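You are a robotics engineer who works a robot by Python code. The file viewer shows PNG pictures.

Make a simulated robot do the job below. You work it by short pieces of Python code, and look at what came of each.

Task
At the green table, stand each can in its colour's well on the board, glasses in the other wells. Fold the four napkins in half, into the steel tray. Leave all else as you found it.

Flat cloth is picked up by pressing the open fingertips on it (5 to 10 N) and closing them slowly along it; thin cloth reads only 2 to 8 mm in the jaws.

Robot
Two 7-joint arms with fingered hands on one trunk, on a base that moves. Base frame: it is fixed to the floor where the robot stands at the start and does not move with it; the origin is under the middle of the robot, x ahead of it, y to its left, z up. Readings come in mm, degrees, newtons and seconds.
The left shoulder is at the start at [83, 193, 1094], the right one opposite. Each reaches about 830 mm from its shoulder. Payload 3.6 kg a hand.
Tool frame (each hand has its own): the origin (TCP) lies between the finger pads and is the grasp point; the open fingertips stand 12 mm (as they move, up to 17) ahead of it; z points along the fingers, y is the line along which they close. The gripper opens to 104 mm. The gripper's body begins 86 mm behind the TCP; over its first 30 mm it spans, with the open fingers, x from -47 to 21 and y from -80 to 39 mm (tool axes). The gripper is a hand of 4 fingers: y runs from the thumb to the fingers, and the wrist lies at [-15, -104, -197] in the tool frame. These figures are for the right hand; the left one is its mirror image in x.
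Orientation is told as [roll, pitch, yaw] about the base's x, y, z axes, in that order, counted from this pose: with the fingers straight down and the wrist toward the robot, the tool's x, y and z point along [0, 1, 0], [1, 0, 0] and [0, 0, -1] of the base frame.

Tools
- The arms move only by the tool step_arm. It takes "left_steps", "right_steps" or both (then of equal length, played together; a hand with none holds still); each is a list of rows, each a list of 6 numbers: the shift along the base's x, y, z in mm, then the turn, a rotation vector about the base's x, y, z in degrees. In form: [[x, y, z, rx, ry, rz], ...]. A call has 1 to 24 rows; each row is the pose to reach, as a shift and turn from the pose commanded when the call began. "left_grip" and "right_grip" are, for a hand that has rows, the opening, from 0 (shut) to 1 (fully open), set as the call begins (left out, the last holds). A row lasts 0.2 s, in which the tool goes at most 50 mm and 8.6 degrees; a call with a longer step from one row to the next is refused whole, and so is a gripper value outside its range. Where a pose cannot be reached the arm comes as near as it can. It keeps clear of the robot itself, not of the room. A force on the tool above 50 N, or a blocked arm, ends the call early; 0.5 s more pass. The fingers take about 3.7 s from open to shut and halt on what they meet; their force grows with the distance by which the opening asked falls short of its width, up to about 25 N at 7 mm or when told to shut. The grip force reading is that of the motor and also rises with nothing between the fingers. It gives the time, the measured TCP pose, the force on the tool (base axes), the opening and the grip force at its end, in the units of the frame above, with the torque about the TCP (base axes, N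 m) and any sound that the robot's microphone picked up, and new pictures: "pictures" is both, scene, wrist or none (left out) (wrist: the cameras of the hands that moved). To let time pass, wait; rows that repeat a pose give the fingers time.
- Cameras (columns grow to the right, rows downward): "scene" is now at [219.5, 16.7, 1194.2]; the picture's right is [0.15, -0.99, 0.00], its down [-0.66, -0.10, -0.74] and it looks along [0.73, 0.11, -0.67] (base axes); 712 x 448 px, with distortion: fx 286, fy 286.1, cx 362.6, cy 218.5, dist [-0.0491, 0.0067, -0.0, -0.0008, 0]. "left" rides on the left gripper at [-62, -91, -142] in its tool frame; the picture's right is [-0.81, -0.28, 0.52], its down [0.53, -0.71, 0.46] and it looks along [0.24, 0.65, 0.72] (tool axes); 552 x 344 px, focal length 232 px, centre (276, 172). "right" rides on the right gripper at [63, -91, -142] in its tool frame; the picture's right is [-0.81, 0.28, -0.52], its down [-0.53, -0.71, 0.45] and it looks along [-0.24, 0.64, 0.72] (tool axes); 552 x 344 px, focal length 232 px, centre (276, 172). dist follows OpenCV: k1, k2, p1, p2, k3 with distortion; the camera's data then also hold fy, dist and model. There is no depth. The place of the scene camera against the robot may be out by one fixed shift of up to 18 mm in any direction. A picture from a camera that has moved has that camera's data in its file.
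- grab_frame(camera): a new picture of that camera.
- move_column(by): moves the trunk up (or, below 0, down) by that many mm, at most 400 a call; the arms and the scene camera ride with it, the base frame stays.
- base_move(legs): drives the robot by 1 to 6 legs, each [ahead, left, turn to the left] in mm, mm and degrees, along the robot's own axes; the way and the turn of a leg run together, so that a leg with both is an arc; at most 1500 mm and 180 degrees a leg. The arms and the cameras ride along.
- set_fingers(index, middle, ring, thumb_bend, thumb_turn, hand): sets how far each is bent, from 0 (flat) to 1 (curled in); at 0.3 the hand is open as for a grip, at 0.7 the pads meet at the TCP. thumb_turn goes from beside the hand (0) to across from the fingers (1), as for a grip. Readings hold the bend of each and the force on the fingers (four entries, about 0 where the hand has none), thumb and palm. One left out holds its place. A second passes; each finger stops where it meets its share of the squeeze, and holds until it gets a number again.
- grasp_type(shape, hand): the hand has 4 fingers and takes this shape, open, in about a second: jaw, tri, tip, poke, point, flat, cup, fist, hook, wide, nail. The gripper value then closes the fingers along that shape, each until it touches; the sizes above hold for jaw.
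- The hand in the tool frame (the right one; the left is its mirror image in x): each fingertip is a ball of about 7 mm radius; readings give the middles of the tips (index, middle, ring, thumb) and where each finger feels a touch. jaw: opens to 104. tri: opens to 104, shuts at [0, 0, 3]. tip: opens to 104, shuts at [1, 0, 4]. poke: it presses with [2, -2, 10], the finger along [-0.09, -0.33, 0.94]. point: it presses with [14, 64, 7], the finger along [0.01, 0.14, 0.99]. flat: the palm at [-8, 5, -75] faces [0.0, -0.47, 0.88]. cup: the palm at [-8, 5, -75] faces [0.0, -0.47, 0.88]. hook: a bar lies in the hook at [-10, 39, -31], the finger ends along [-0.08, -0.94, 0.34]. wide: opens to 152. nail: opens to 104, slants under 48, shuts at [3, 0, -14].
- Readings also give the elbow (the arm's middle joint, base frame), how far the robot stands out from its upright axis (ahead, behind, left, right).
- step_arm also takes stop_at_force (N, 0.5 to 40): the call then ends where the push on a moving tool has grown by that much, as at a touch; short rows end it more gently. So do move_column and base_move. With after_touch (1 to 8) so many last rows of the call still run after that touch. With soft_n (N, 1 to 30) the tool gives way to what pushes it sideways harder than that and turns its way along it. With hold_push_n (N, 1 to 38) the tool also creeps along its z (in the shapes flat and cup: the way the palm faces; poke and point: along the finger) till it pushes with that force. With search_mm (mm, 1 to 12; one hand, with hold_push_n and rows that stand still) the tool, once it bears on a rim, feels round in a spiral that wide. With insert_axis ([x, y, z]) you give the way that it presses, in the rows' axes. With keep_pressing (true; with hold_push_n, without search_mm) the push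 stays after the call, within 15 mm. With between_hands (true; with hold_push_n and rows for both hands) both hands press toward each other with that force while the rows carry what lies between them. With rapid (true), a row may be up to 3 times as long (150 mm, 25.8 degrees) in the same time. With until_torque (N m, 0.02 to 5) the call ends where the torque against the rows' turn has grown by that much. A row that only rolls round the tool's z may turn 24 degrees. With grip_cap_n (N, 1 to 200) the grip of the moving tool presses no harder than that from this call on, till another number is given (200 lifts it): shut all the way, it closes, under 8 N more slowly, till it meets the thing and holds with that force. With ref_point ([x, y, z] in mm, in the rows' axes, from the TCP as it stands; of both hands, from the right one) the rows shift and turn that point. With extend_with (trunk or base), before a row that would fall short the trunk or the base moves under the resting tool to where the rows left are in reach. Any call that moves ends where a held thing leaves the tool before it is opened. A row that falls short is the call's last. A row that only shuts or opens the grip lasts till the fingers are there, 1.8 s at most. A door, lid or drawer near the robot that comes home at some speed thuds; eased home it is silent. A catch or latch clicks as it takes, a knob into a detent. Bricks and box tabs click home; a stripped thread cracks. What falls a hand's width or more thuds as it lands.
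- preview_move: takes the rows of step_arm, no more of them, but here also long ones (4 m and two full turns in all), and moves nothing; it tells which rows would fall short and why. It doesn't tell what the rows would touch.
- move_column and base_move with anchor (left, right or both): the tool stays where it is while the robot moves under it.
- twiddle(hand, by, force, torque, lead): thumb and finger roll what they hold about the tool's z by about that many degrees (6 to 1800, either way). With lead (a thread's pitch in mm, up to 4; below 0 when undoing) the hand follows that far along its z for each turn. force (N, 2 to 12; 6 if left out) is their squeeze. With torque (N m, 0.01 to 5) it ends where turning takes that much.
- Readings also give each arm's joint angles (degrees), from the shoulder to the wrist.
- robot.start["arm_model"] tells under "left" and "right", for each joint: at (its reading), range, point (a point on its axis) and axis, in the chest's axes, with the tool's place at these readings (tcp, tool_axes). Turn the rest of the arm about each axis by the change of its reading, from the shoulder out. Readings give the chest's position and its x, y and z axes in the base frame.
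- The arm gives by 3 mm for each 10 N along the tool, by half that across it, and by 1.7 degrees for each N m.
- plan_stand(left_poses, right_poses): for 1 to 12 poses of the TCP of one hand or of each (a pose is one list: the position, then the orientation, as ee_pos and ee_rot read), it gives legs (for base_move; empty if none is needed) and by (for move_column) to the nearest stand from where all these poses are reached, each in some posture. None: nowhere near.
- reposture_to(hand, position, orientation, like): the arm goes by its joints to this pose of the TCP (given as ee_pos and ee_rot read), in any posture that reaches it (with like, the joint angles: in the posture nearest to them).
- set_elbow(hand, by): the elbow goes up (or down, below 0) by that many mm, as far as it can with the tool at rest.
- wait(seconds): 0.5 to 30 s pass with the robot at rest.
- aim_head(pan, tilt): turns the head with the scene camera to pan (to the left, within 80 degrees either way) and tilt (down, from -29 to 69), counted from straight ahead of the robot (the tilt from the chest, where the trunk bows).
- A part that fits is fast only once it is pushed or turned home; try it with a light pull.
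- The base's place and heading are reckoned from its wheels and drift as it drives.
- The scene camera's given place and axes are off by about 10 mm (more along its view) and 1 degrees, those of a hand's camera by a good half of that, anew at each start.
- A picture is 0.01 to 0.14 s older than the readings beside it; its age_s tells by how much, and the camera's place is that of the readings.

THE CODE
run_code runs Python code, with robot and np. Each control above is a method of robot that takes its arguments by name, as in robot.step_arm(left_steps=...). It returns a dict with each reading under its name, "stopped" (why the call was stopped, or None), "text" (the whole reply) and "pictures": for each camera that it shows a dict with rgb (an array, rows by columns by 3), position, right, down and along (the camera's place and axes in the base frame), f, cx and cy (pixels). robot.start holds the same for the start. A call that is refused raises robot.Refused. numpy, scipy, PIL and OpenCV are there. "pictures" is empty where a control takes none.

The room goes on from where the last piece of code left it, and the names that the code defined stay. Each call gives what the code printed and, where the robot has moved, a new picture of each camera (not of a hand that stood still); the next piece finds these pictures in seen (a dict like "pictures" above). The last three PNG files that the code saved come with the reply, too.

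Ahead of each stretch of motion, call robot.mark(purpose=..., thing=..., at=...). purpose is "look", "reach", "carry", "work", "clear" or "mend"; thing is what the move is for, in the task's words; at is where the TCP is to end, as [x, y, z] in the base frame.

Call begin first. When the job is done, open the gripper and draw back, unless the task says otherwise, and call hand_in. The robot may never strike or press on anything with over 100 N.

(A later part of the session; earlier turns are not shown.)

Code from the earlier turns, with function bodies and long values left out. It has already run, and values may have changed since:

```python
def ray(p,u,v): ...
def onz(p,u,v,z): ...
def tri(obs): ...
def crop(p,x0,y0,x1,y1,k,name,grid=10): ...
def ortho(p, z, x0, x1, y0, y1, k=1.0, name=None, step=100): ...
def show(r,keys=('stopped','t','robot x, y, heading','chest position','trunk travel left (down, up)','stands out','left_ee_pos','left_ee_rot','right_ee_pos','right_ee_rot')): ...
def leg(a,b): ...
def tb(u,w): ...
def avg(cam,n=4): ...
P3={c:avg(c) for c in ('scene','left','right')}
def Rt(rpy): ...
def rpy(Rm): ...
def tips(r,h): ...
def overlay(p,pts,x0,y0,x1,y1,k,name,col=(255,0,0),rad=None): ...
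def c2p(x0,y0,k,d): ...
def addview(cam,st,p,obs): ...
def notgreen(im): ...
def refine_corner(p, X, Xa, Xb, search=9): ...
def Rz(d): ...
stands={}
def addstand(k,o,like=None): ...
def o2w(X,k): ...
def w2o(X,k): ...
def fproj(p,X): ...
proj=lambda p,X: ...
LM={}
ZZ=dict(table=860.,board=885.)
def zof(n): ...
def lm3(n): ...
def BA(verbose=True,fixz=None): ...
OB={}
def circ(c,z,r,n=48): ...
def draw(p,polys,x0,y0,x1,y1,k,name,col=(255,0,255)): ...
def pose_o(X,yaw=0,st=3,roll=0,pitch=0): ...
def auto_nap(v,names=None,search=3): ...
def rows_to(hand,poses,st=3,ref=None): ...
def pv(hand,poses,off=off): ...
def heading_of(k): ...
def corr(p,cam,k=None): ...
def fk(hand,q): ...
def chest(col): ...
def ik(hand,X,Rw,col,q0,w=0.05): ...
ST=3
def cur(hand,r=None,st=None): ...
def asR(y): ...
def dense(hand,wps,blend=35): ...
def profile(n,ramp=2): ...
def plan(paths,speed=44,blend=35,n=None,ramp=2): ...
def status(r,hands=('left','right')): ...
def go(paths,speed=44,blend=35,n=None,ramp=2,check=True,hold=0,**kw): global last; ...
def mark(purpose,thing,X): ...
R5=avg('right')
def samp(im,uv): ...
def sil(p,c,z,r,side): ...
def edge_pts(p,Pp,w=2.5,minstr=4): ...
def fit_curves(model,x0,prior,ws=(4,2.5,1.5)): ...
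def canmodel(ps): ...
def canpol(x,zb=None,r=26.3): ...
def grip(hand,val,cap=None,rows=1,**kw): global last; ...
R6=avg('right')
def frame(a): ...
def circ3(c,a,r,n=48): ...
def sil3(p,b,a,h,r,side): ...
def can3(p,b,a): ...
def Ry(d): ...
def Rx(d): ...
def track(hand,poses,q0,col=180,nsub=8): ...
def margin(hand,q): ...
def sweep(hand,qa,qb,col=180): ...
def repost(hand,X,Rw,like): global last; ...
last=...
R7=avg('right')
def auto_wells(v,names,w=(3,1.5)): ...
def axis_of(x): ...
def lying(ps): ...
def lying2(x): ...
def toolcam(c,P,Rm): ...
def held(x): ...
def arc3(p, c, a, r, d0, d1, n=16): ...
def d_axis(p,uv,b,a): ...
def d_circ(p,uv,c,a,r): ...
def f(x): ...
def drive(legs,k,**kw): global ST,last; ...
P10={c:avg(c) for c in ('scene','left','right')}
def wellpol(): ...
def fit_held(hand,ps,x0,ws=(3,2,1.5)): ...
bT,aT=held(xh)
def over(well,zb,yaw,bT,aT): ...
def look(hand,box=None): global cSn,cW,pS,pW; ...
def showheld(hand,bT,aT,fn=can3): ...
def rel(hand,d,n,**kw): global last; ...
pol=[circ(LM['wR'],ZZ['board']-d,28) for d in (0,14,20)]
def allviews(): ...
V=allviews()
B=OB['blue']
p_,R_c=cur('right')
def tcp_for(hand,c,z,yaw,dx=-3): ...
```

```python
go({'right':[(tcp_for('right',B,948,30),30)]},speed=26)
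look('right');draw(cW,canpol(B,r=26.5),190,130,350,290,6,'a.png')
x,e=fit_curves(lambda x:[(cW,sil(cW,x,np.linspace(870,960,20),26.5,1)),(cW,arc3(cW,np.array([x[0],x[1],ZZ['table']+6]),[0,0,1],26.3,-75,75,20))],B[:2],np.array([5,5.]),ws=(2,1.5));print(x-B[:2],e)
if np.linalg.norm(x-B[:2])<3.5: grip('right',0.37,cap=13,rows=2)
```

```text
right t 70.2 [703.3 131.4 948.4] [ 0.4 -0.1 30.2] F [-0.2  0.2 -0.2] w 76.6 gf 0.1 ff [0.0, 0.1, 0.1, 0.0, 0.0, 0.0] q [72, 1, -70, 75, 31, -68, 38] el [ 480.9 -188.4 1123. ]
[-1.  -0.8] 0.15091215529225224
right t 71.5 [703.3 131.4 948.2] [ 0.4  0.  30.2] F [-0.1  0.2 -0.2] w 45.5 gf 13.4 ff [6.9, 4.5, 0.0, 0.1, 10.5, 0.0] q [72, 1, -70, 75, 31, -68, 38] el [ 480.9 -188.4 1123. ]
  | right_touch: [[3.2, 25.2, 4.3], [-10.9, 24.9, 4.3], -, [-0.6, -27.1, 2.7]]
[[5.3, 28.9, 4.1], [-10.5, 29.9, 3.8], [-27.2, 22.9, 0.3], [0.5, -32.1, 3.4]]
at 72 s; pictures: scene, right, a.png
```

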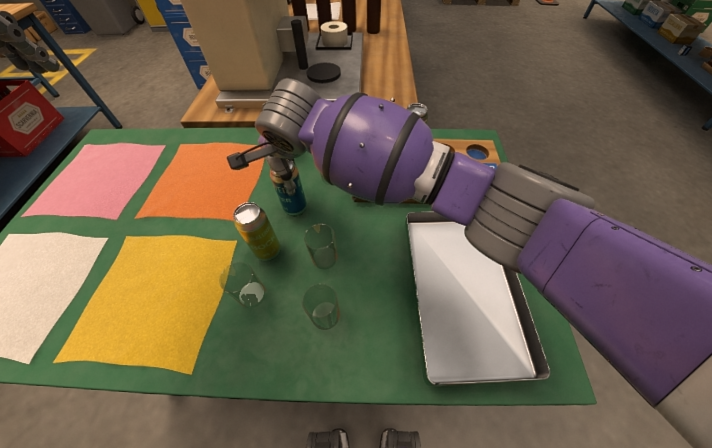

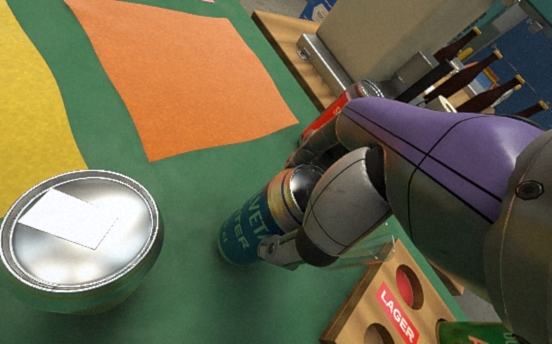

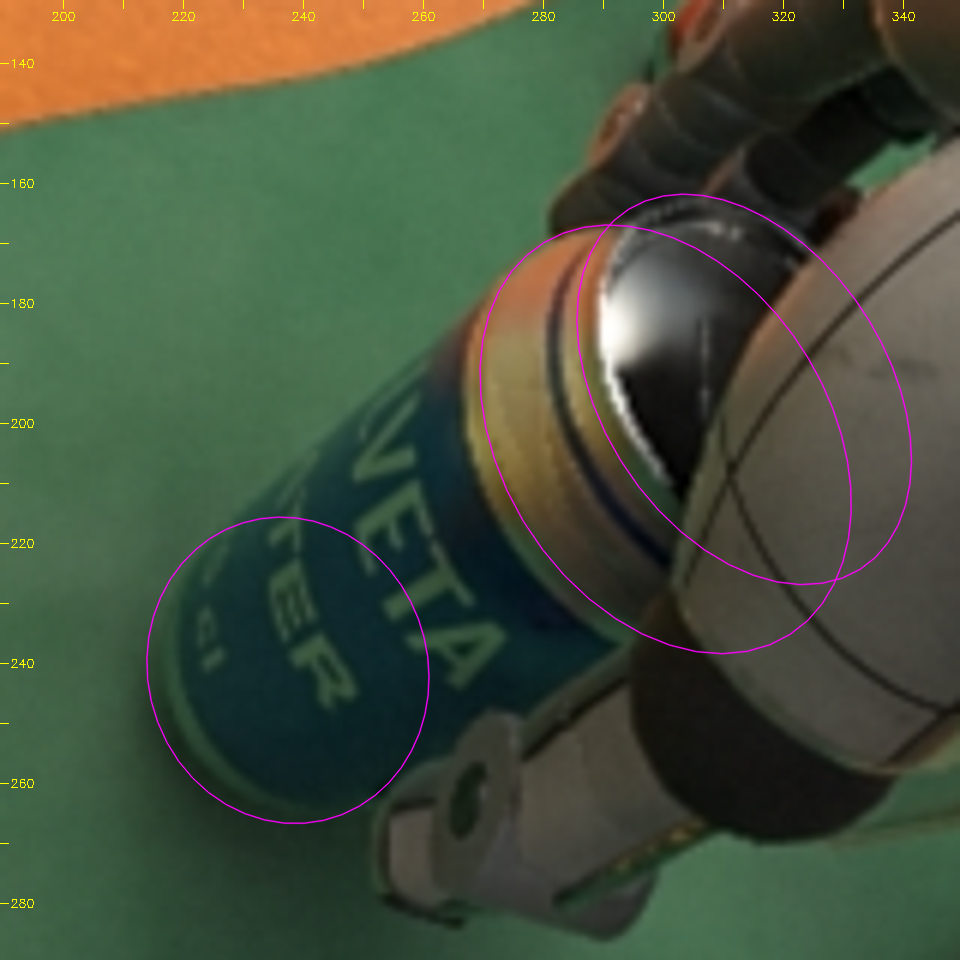

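```python
def held_from_table(hand,c):
    Pg,Rg=cur(hand);b=Rg.T@(np.array([c[0],c[1],ZZ['table']])-Pg);return np.array([b[0],b[1],b[2],0,0])
xh=held_from_table('right',x);print(xh);bT,aT=held(xh)
X,Rm=over('wB',ZZ['board']+10,-3,bT,aT)
mark('carry','blue can',X-[0,0,24])
p_,_=cur('right')
go({'right':[([p_[0],p_[1],1055],30),([735,-150,1055],10),(X+[-20,5,45],Rm),(X,Rm)]},speed=42,blend=45)
look('right');xh,e=fit_held('right',[cW,cSn],xh);print(xh,e);bT,aT=held(xh);showheld('right',bT,aT);print(LM['wB'])
```

```text
[-4.1 -1.7 94.7  0.   0. ]
right t 75.4 [ 858.6 -304.5  987.5] [-0.4 -0.1 -3.1] F [-0.3  0.2 -2.6] w 44.2 gf 13.4 ff [7.5, 5.5, 0.0, 0.0, 12.5, 0.0] q [77, 32, -50, 56, 45, -60, 19] el [ 466.8 -356.9 1172. ]
  | right_touch: [[5.0, 25.5, 3.4], [-9.9, 25.2, 3.8], -, [-1.6, -28.0, 2.7]]
[-4.1 -1.4 90.1 -0.3  0.4] 0.21525113166365553
bottom [ 857.7 -308.6  897.5] axis [ -0.7   0.  100. ]
[ 856.3 -308.5]
at 75 s; pictures: scene, right, a.png, b.png
```

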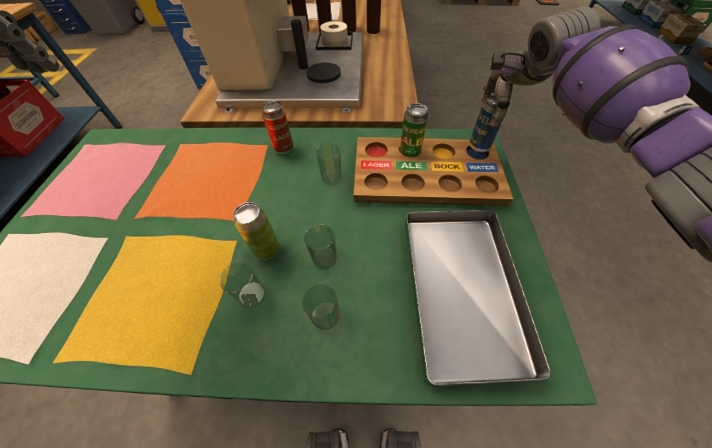

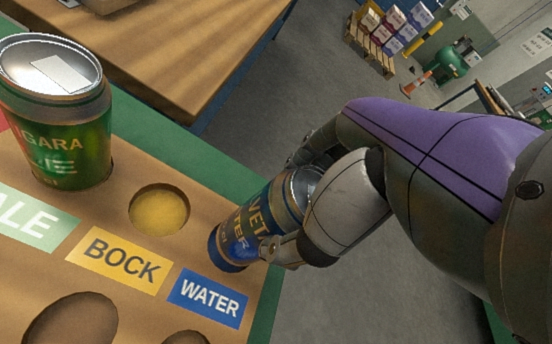

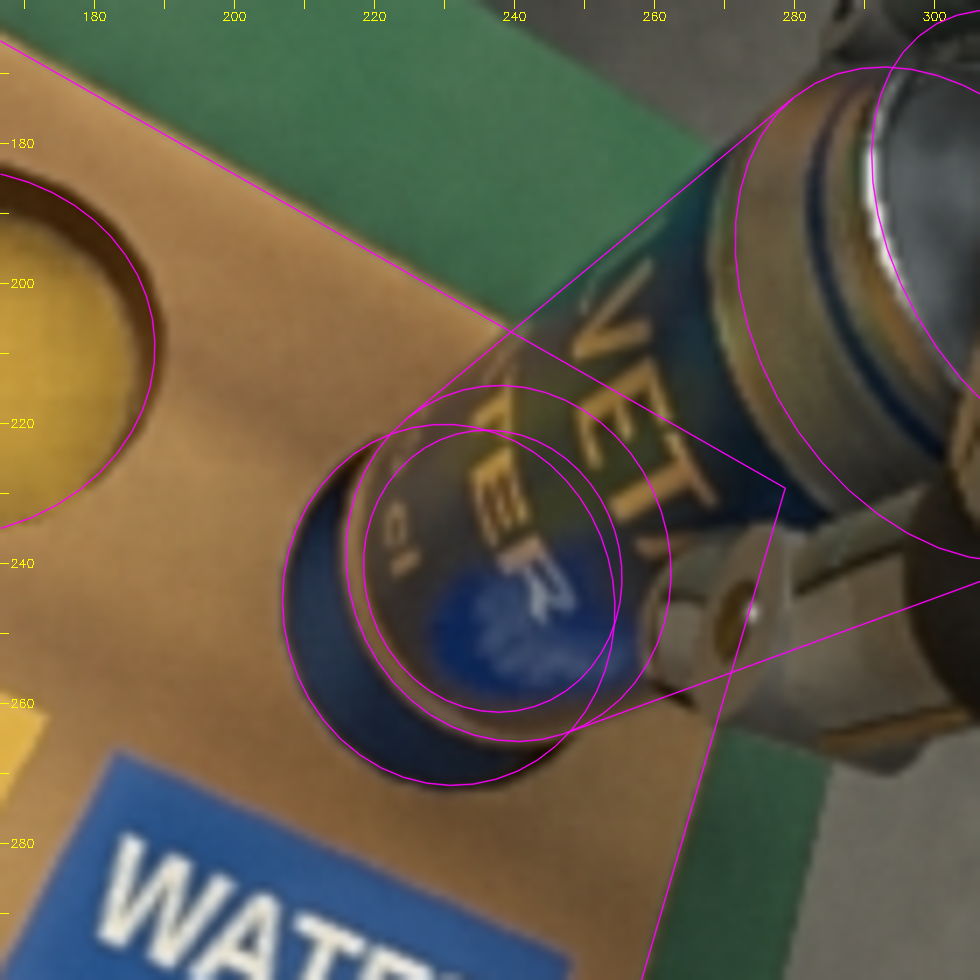

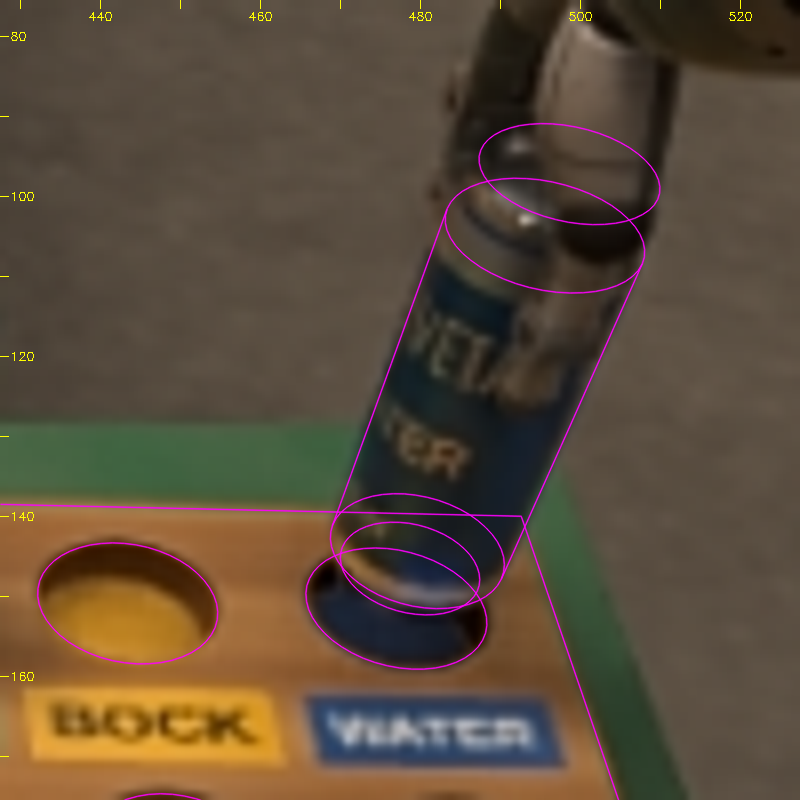

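```python
def insert(hand,well,bT,stop=4,extra_=5):
    Pg,Rg=cur(hand);b=Pg+Rg@bT;d=np.array([*(LM[well]-b[:2]),ZZ['board']-14-extra_-b[2]]);n=max(int(abs(d[2])/4),3)
    Rb=Rz(stands[ST]['x'][2]);rows=[[*map(float,np.array([d[0]*min(1,(i+1)/2),d[1]*min(1,(i+1)/2),d[2]*(i+1)/n])@Rb),0,0,0] for i in range(n)]
    global last
    last=robot.step_arm(**{hand+'_steps':rows},stop_at_force=stop);status(last,[hand]);Pg,Rg=cur(hand);b=Pg+Rg@bT;print('bottom',b,'below top',ZZ['board']-b[2]);return ZZ['board']-b[2]
dep=insert('right','wB',bT)
look('right');showheld('right',bT,aT)
```

```text
STOPPED: stopped in row 8 (right hand): the force on the tool changed by as much as was asked; the commanded pose now lies on the row's line, as far along as the tool got
right t 77.7 [ 857.6 -305.   960.7] [-0.4 -0.1 -3.2] F [ 0.2 -0.2 -1.5] w 44.2 gf 12.5 ff [6.8, 5.1, 0.0, 0.0, 12.0, 0.0] q [75, 31, -50, 53, 44, -57, 19] el [ 465.3 -351.3 1161. ]
  | right_touch: [[4.8, 24.9, 4.8], [-9.7, 23.7, 3.8], -, [-0.5, -27.6, 3.0]]
bottom [ 856.7 -309.   870.7] below top 12.18091718529331
bottom [ 856.7 -309.   870.7] axis [ -0.7   0.  100. ]
at 78 s; pictures: scene, right, a.png, b.png
```

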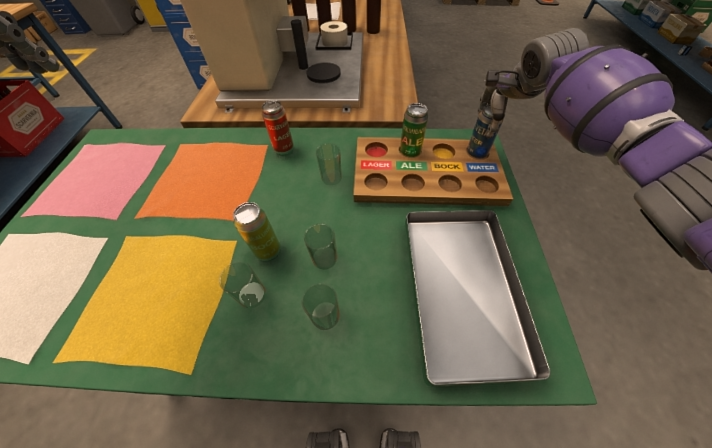

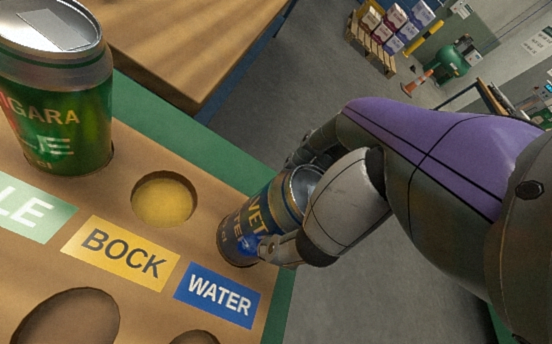

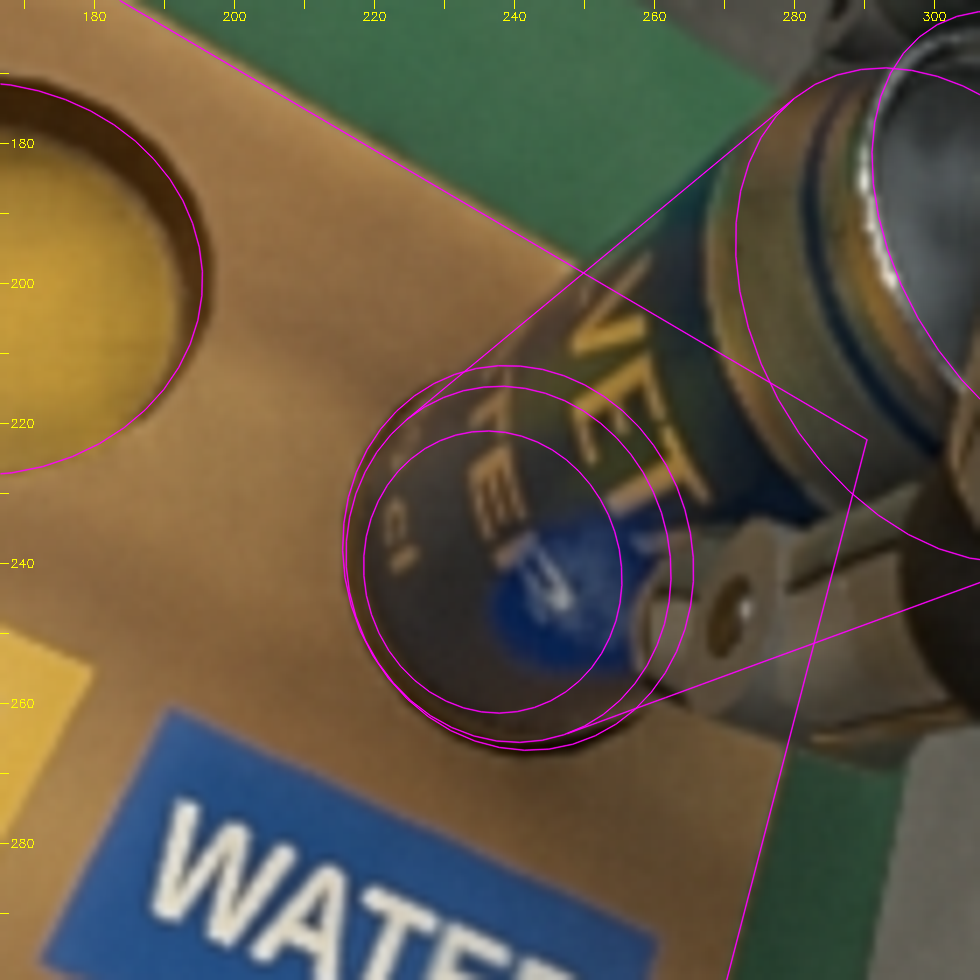

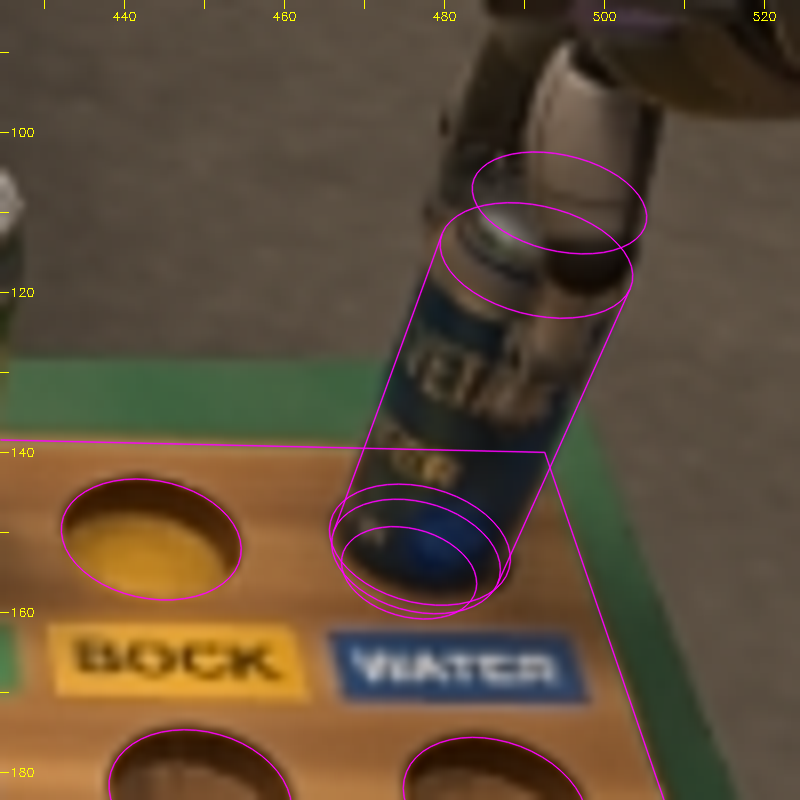

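```python
def can_xy(c0,ws=(3,2,1.5),top=False):
    def m(x):
        out=[(cW,sil(cW,x,np.linspace(870,960,20),26.5,sd)) for sd in (1,-1)]
        if not top: out=[min(out,key=lambda o:proj(cW,o[1])[:,1].mean())]
        out.append((cW,arc3(cW,np.array([x[0],x[1],ZZ['table']+10]),[0,0,1],26.3,-75,75,20)));return out
    x,e=fit_curves(m,c0[:2],np.array([5,5.]),ws=ws);print('can off',x-c0[:2],round(e,2));return x
mark('clear','blue can',[*LM['wB'],1040])
grip('right',0.72)
Y=OB['yellow'];p_,_=cur('right')
mark('reach','yellow can',[Y[0],Y[1],948])
go({'right':[([p_[0],p_[1],1050],-3),(tcp_for('right',Y,1050,40)+[15,-30,0],37),(tcp_for('right',Y,1012,40),40)]},blend=30)
look('right');x=can_xy(Y,top=True);draw(cW,canpol(x,r=26.5),160,160,320,320,6,'a.png')
if np.linalg.norm(x-Y[:2])<4:
    x=(x+Y[:2])/2;go({'right':[(tcp_for('right',x,948,40),40)]},speed=26);look('right');x2=can_xy(x)
    if np.linalg.norm(x2-x)<3.5: grip('right',0.37,cap=13,rows=2)
```

```text
right t 79.1 [ 857.7 -304.9  960.6] [-0.4 -0.2 -3.1] F [ 0.1  0.1 -0.2] w 76.6 gf 0.0 ff [0.0, 0.0, 0.1, 0.1, 0.0, 0.0] q [75, 31, -50, 53, 44, -57, 19] el [ 465.3 -351.3 1161. ]
[[5.6, 44.9, 3.7], [-10.6, 44.6, 4.1], [-27.9, 45.1, 0.1], [0.1, -46.3, 2.8]]
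right t 82.8 [ 593.9  171.5 1012.2] [ 0.1 -0.2 40.1] F [0.2 0.1 0. ] w 76.9 gf 0.0 ff [0.0, 0.0, 0.0, 0.0, 0.0, 0.0] q [72, 0, -71, 97, 32, -83, 43] el [ 480.9 -181.1 1124. ]
can off [1.3 0.3] 0.28
right t 84.3 [594.3 170.8 947.6] [-0.2  0.1 40.1] F [-0.1  0.  -0.2] w 76.9 gf 0.1 ff [0.0, 0.0, 0.0, 0.1, 0.0, 0.0] q [66, 1, -75, 93, 27, -76, 42] el [ 463.  -185.5 1096. ]
can off [0.5 0.1] 0.11
right t 85.6 [595.1 170.7 946.9] [-0.2  0.1 40. ] F [ 0.   0.1 -0.2] w 45.9 gf 13.6 ff [6.8, 4.0, 0.0, 0.0, 11.0, 0.0] q [66, 1, -75, 93, 27, -76, 42] el [ 463.  -185.5 1096. ]
  | right_touch: [[5.3, 25.5, 4.7], [-10.6, 24.9, 3.3], -, [1.1, -26.1, 2.9]]
[[6.1, 29.8, 4.1], [-11.3, 29.6, 3.3], [-27.2, 25.2, 0.8], [0.8, -31.7, 3.0]]
at 86 s; pictures: scene, right, a.png
```

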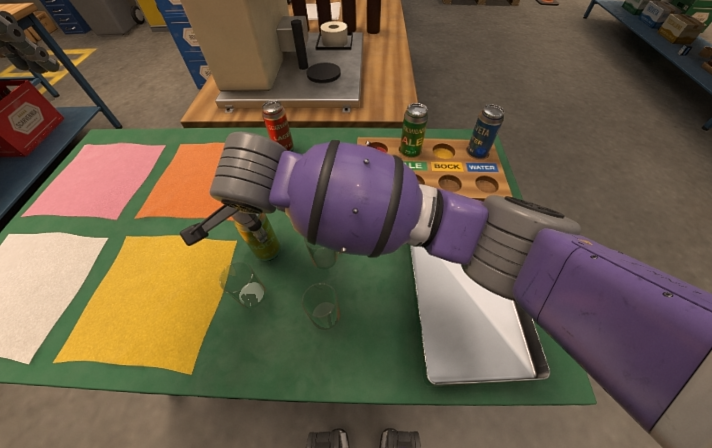

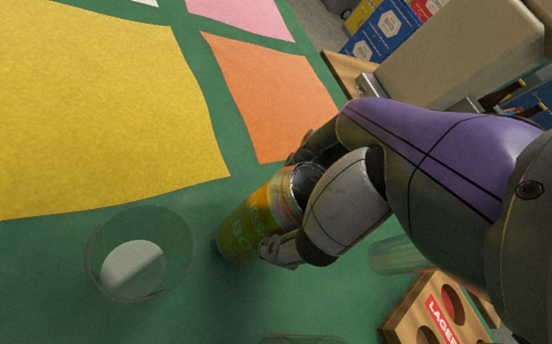

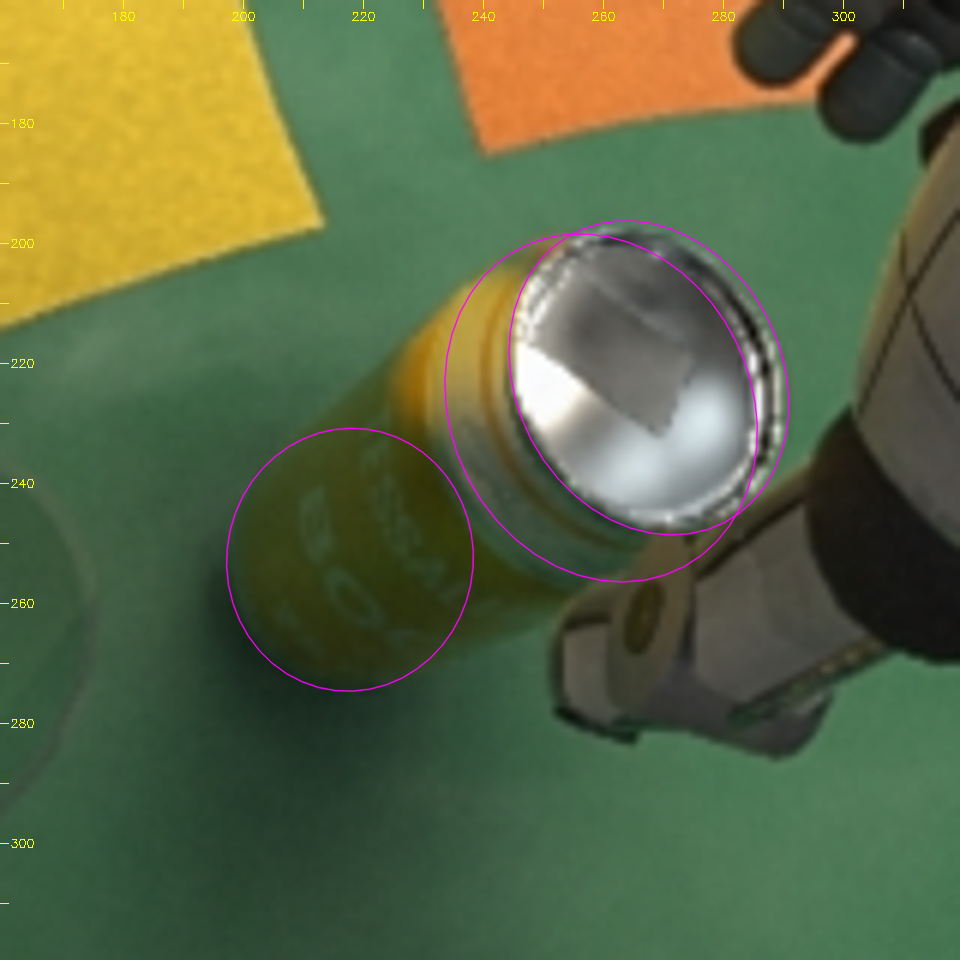

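```python
xh=held_from_table('right',x2);xh[2]-=4;print(xh);bT,aT=held(xh)
X,Rm=over('wY',ZZ['board']+13,-2,bT,aT)
mark('carry','yellow can',X-[0,0,26])
p_,_=cur('right')
go({'right':[([p_[0],p_[1],1055],40),([690,-110,1055],10),([765,X[1]+3,1035],Rm),(X+[-8,0,25],Rm),(X,Rm)]},speed=42,blend=35)
look('right');xh,e=fit_held('right',[cW,cSn],xh);print(xh,e);bT,aT=held(xh);showheld('right',bT,aT);print(LM['wY'])
```

```text
[-2.6  0.7 89.5  0.   0. ]
right t 89.7 [ 858.3 -222.5  986.1] [ 0.4  0.1 -2.1] F [ 0.2  0.3 -2.2] w 43.9 gf 12.7 ff [7.0, 4.4, 0.1, 0.1, 12.0, 0.1] q [76, 25, -50, 59, 38, -64, 27] el [ 478.5 -322.8 1160. ]
  | right_touch: [[4.7, 25.1, 4.5], [-10.2, 24.0, 3.8], -, [0.3, -26.4, 3.4]]
[-3.1  0.7 90.3  0.6  0.7] 0.2589978517033189
bottom [ 857.9 -223.8  895.8] axis [  1.2  -2.  100. ]
[ 858.9 -224.9]
at 90 s; pictures: scene, right, a.png, b.png
```

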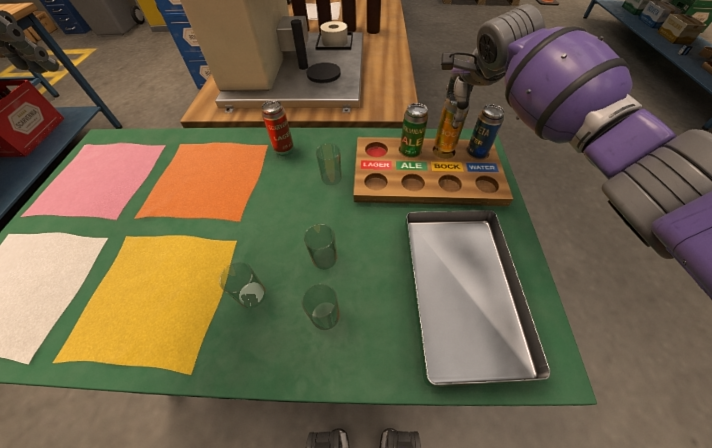

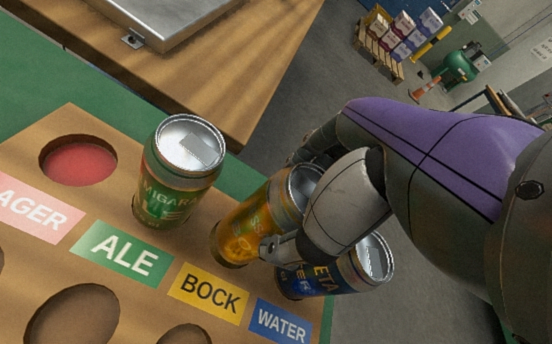

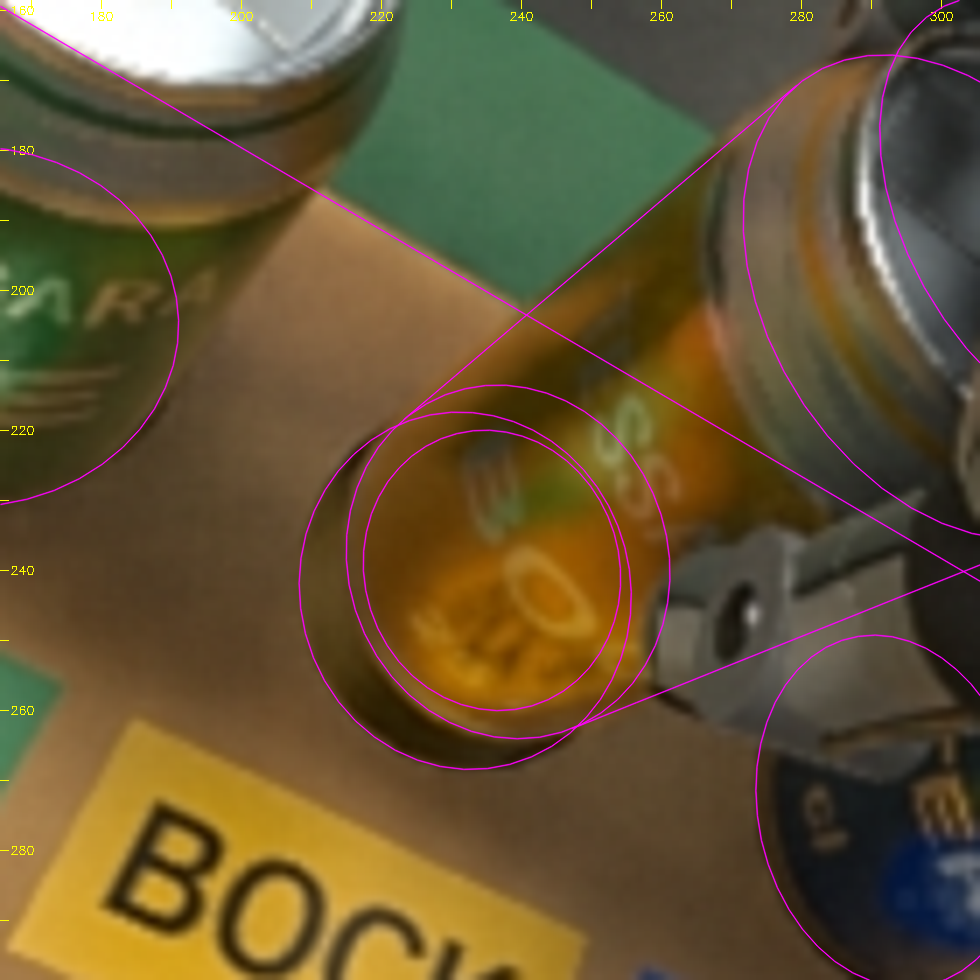

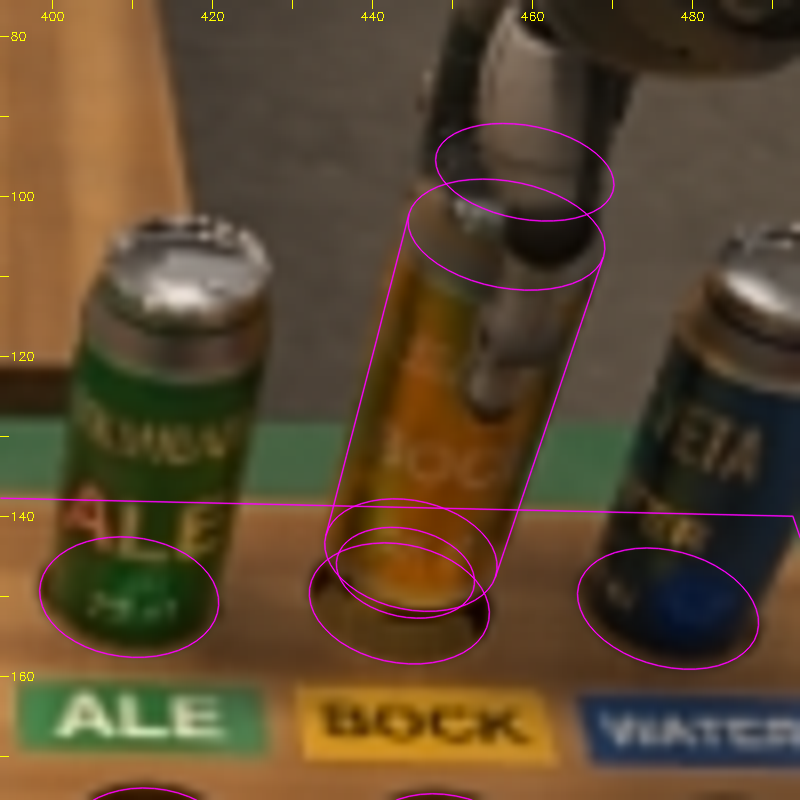

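```python
dep=insert('right','wY',bT)
if dep>10:
    mark('clear','yellow can',[640,-240,1070])
    grip('right',0.72);p_,_=cur('right')
    go({'right':[([p_[0],p_[1],1055],-2),([640,-240,1070],10)]},blend=30)
Rd=OB['red']
for z in (1020,955):
    q,e,el=ik('left',tcp_for('left',Rd,z,0)-[186,-20,0],Rt([0,0,0]),180,np.array([85,12,-41,30,37,-59,10.]));print(q,e,el)
for X_ in ([866,-57,1000],[866,-57,962]):
    q,e,el=ik('left',np.array(X_)-[186,-20,0],Rt([0,0,-12]),180,np.array([85,0,-41,30,37,-59,10.]));print(q,e,el)
qb,e,el=ik('left',np.array([860,200,1040])-[186,-20,0],Rt([0,0,0]),180,np.array([78,20,-50,55,37,-59,20.]));print(qb,e)
sweep('left',np.array(last['left_joint angles']),qb)
```

```text
STOPPED: stopped in row 7 (right hand): the force on the tool changed by as much as was asked; the commanded pose now lies on the row's line, as far along as the tool got
right t 91.8 [ 859.6 -223.3  960. ] [ 0.3  0.  -2.1] F [ 0.4  0.6 -0.7] w 43.9 gf 13.7 ff [8.1, 4.9, 0.0, 0.0, 12.3, 0.0] q [74, 24, -50, 56, 37, -61, 26] el [ 477.  -317.1 1151.1]
  | right_touch: [[4.6, 24.2, 4.6], [-8.7, 23.6, 4.0], -, [0.9, -27.1, 3.8]]
bottom [ 859.3 -224.7  869.7] below top 13.157491005760335
right t 93.2 [ 859.6 -223.3  960. ] [ 0.3  0.  -2.1] F [ 0.1  0.3 -0.1] w 75.6 gf 0.3 ff [0.1, 0.1, 0.0, 0.1, 0.0, 0.0] q [74, 24, -50, 56, 37, -61, 26] el [ 477.  -317.1 1151.1]
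[[5.8, 44.2, 3.0], [-11.6, 43.3, 4.4], [-26.1, 45.4, 1.4], [0.4, -45.5, 3.0]]
right t 95.6 [ 639.4 -240.5 1070.2] [-0.1  0.1 10.2] F [ 0.2 -0.1 -0.2] w 75.6 gf 0.1 ff [0.1, 0.1, 0.0, 0.0, 0.1, 0.1] q [58, 60, -38, 124, 53, -82, 39] el [ 349.8 -470.5 1173. ]
[ 83.5  15.1 -41.2  39.9  35.7 -62.5  13.5] 0.03227814226183958 [ 322.9  255.4 1195. ]
[ 80.8  11.8 -41.6  29.9  35.7 -52.2  10.7] 0.005112227951175073 [ 321.3  237.4 1180.2]
[ 83.8  -7.5 -46.8  33.6  28.  -60.   21.7] 0.026466491702108956 [ 323.   130.5 1194.8]
[ 82.8  -9.9 -47.3  25.7  27.9 -52.9  20.2] 0.02454655829475169 [ 318.6  117.6 1190.5]
[ 79.5  27.4 -46.9  62.   41.5 -70.   22.3] 0.016561215275996133
0.0 tcp [ 386.5  347.3 1221.7] cam [ 295.1  284.9 1363.7] wrist [ 281.8  363.1 1418.7] el [  47.9  503.  1321. ]
0.1 tcp [ 416.2  371.6 1210.3] cam [ 322.7  315.2 1353.4] wrist [ 301.7  396.7 1400.7] el [  58.9  504.5 1285.7]
0.2 tcp [ 445.9  389.4 1190.9] cam [ 351.9  338.3 1335.7] wrist [ 325.1  421.7 1376.4] el [  75.7  500.9 1252.7]
0.3 tcp [ 476.3  398.  1165.7] cam [ 383.   351.6 1312.6] wrist [ 352.7  436.1 1348.2] el [  97.6  492.4 1223.5]
0.4 tcp [ 507.4  395.9 1137.4] cam [ 416.   353.5 1286.5] wrist [ 384.1  438.6 1319. ] el [ 123.8  479.1 1199. ]
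0.5 tcp [ 538.9  383.1 1108.8] cam [ 449.9  343.2 1260.1] wrist [ 418.3  428.9 1291.5] el [ 153.   461.3 1180.2]
0.6 tcp [ 570.   360.6 1082.8] cam [ 483.4  321.4 1235.6] wrist [ 453.7  407.4 1268. ] el [ 184.   439.2 1167.7]
0.7 tcp [ 599.6  330.4 1061.4] cam [ 514.7  289.3 1214.8] wrist [ 488.3  375.2 1250.2] el [ 215.3  413.2 1161.7]
0.8 tcp [ 627.   295.1 1046.4] cam [ 542.4  249.4 1198.6] wrist [ 520.2  334.3 1239. ] el [ 245.6  383.9 1162.2]
0.9 tcp [ 651.8  257.5 1039. ] cam [ 565.4  204.3 1187.7] wrist [ 547.8  286.8 1234.8] el [ 273.5  351.6 1168.9]
1.0 tcp [ 674.  220. 1040.] cam [ 583.  157. 1182.] wrist [ 569.6  235.1 1237.2] el [ 297.7  317.  1181.2]
at 96 s; pictures: scene, right
```

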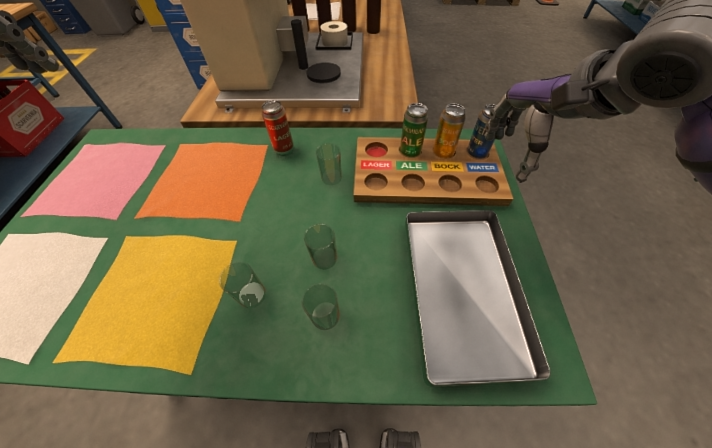

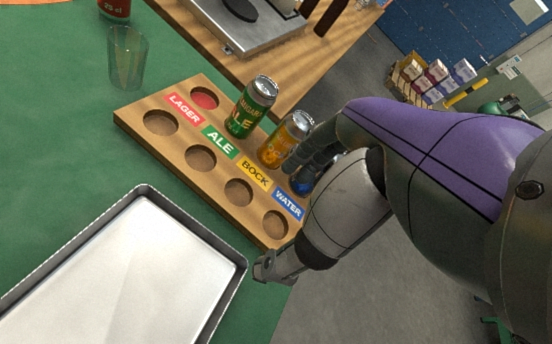

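```python
mark('reach','red can',[Rd[0],Rd[1],950])
X=np.array([885,182,1045.]);qb,e,el=ik('left',X-[186,-20,0],Rt([0,0,0]),180,np.array([80,22,-48,50,37,-65,18.]));print(qb,e)
repost('left',X,0,qb)
go({'left':[(tcp_for('left',Rd,1012,0),0)]},speed=14,left_grip=0.72,ramp=1)
look('left');x=can_xy(Rd,top=True);draw(cW,canpol(x,r=26.5),232,160,392,320,6,'a.png');print(last['left_fingertips'])
```

```text
[ 83.5  20.4 -45.9  50.4  39.6 -67.6  18.7] 0.003126186174497355
left t 98.4 [ 884.9  181.9 1045. ] [-0.1 -0.1 -0.1] F [ 0.1 -0.   0.1] w 103.6 gf 0.1 ff [0.0, 0.1, 0.0, 0.1, 0.0, 0.1] q [83, 19, -42, 50, 37, -68, 17] el [ 501.   256.7 1192. ]
left t 99.7 [ 898.9  179.9 1011.9] [ 0.3  0.  -0.1] F [ 0.  -0.2  0.3] w 76.6 gf 0.0 ff [0.0, 0.0, 0.0, 0.1, 0.0, 0.1] q [84, 14, -42, 38, 36, -61, 13] el [ 507.8  233.  1195. ]
can off [2.  2.5] 0.42
[[-5.7, 44.5, 3.6], [11.5, 44.3, 4.3], [26.8, 45.5, -0.1], [0.1, -45.1, 3.2]]
at 100 s; pictures: scene, left, a.png
```

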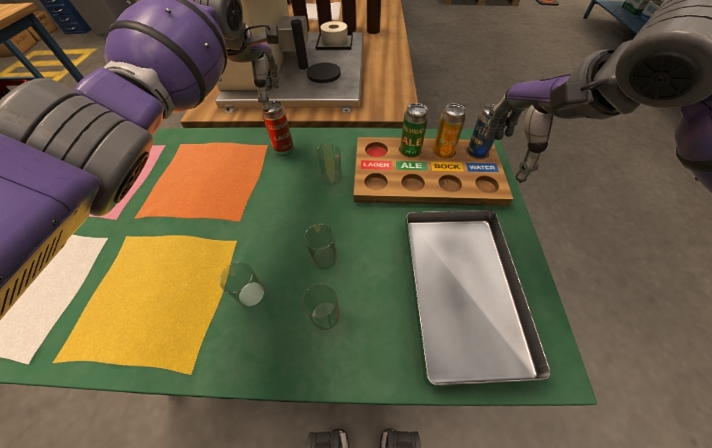

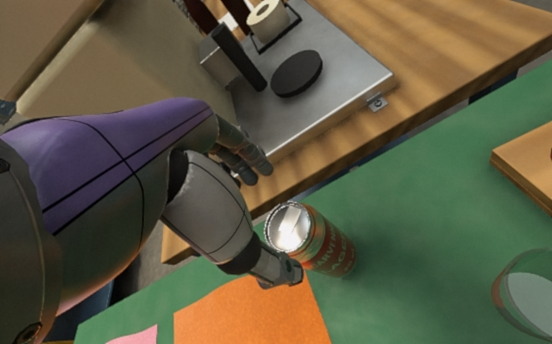

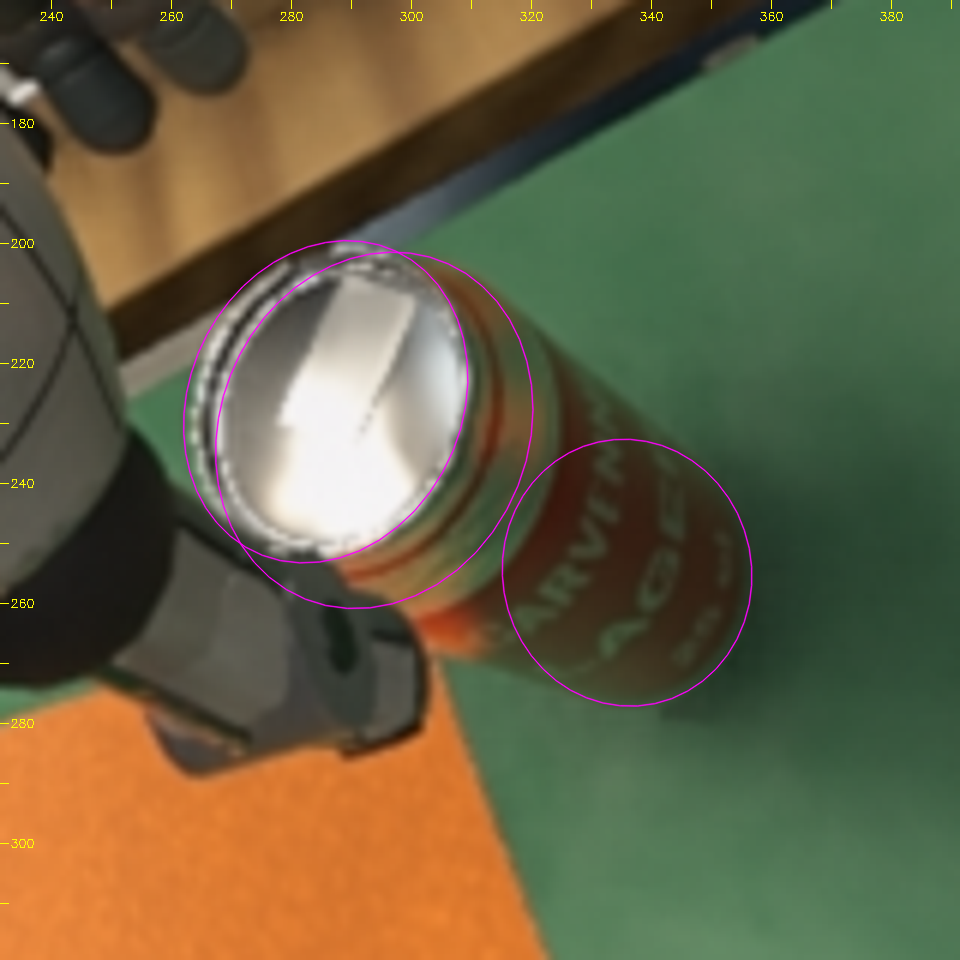

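```python
vL11=addview('left',4,pW,{});auto_nap(vL11,['nO_BL','nP_BR']);print(vL11['obs'])
def corner_fit(v,n,na,nb_,L=(8,45)):
    q=corr(v['p'],v['cam'],v['st']);C=lm3(n);ds=[(lm3(k)-C)/np.linalg.norm(lm3(k)-C) for k in (na,nb_)]
    x,e=fit_curves(lambda x:[(q,C+[x[0],x[1],0]+np.linspace(*L,14)[:,None]*d) for d in ds],[0,0],np.array([10,10.]),ws=(3,1.5));v['obs'][n]=tuple(proj(q,C+[x[0],x[1],0])[0]);print(n,x,e)
corner_fit(vL11,'bBL','bBR','bFL')
BA();cW=corr(pW,'left',4);cSn=corr(pS,'scene',4)
V=allviews();x,e=fit_curves(canmodel([V['L10'],V['S10'],V['R10'],cW]),[*Rd[:2],26.3],np.array([10,10,.2]));print(x,e)
x=x[:2];go({'left':[(tcp_for('left',x,950,0),0)]},speed=26);look('left');x2=can_xy(x)
if np.linalg.norm(x2-x)<3.5: grip('left',0.37,cap=13,rows=2)
```

```text
{}
bBL [ 2.2 -0.1] 0.023542930094201477
scene [-1.5, -1.89, 10.69, -0.83, -0.31, 0.53] sd [0.86, 1.13, 1.11, 0.06, 0.06, 0.05]
left [-0.99, -0.36, 0.29, -0.5, -0.23, -0.27] sd [1.62, 1.44, 2.3, 0.09, 0.12, 0.08]
right [-0.75, 3.95, -3.77, -0.22, 0.03, 0.1] sd [1.69, 1.13, 2.35, 0.08, 0.1, 0.1]
shift [-5.1, -10.29, 2.72, -0.0, -0.0, -0.0] sd [1.1, 1.41, 2.55, 0.01, 0.01, 0.01]
stand 0 [ 20.4 -79.   -3.9]
stand 2 [ 25.5 -30.   -2.3]
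stand 4 [-1.5  0.4  0. ]
{'table': np.float64(853.2861299629211), 'board': np.float64(882.5516745760524)} [1.7 2.8]
scene 3 28 rms 0.36 []
right 3 13 rms 0.36 []
left 3 14 rms 0.23 []
scene 0 16 rms 0.40 []
scene 0 11 rms 0.57 []
scene 2 16 rms 0.69 []
left 2 9 rms 0.41 []
right 2 14 rms 0.53 []
scene 3 10 rms 0.21 []
right 3 2 rms 0.31 []
scene 3 14 rms 0.35 []
right 3 4 rms 0.16 []
scene 4 19 rms 0.31 []
left 4 7 rms 0.30 []
right 4 3 rms 0.20 []
left 4 1 rms 0.14 []
[897.7 182.9  25.9] 0.2711001905726482
left t 100.8 [898.  179.7 949.7] [-0.3  0.1  0. ] F [ 0.2 -0.1  0.1] w 76.9 gf 0.1 ff [0.0, 0.0, 0.0, 0.0, 0.1, 0.0] q [82, 11, -42, 28, 36, -51, 10] el [ 506.9  214.5 1181. ]
can off [2.3 1.6] 0.13
left t 102.4 [898.1 179.4 949.9] [-0.2  0.  -0.1] F [-0.  -0.4  0.1] w 43.2 gf 13.2 ff [6.9, 5.5, 0.1, 0.1, 12.1, 0.1] q [82, 11, -42, 28, 36, -51, 10] el [ 506.9  214.5 1181. ]
  | left_touch: [[-3.6, 23.7, 4.4], [10.3, 24.0, 3.0], -, [1.5, -28.5, 4.0]]
[[-5.9, 27.7, 4.4], [11.5, 28.9, 3.5], [26.9, 20.8, 1.1], [-0.9, -33.6, 3.2]]
at 102 s; pictures: scene, left
```

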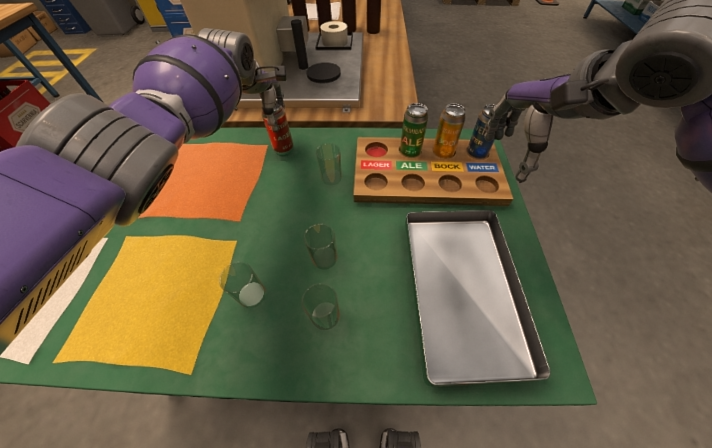

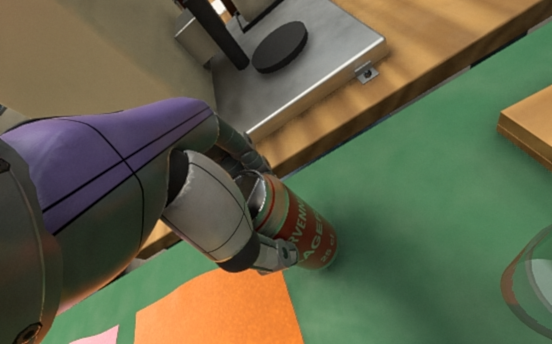

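```python
xh=np.array([3.3,-2.2,92.5,0,0]);bT,aT=held(xh)
X,Rm=over('wR',ZZ['board']+13,-12,bT,aT)
mark('carry','red can',X-[0,0,26])
p_,_=cur('left')
go({'left':[([p_[0]-3,p_[1],1022],0),([882,50,1022],-7),(X+[2,4,28],Rm),(X,Rm)]},speed=38,blend=30)
look('left');xh,e=fit_held('left',[cW,cSn],xh);print(xh,e);bT,aT=held(xh);showheld('left',bT,aT);print(LM['wR'])
```

```text
left t 105.1 [868.4 -60.7 988.1] [  0.1   0.3 -11.7] F [-0.  -0.1 -2.2] w 42.6 gf 13.3 ff [7.0, 6.0, 0.1, 0.0, 12.4, 0.0] q [90, -9, -66, 25, 45, -53, 24] el [ 510.2  100.4 1215. ]
  | left_touch: [[-4.7, 22.8, 3.8], [9.7, 24.3, 4.1], -, [0.7, -28.6, 2.2]]
[ 4.3 -2.  92.1 -1.2 -0.9] 0.21729771715626645
bottom [868.4 -57.6 896. ] axis [ -1.2   1.7 100. ]
[866.6 -57.2]
at 105 s; pictures: scene, left, a.png, b.png
```

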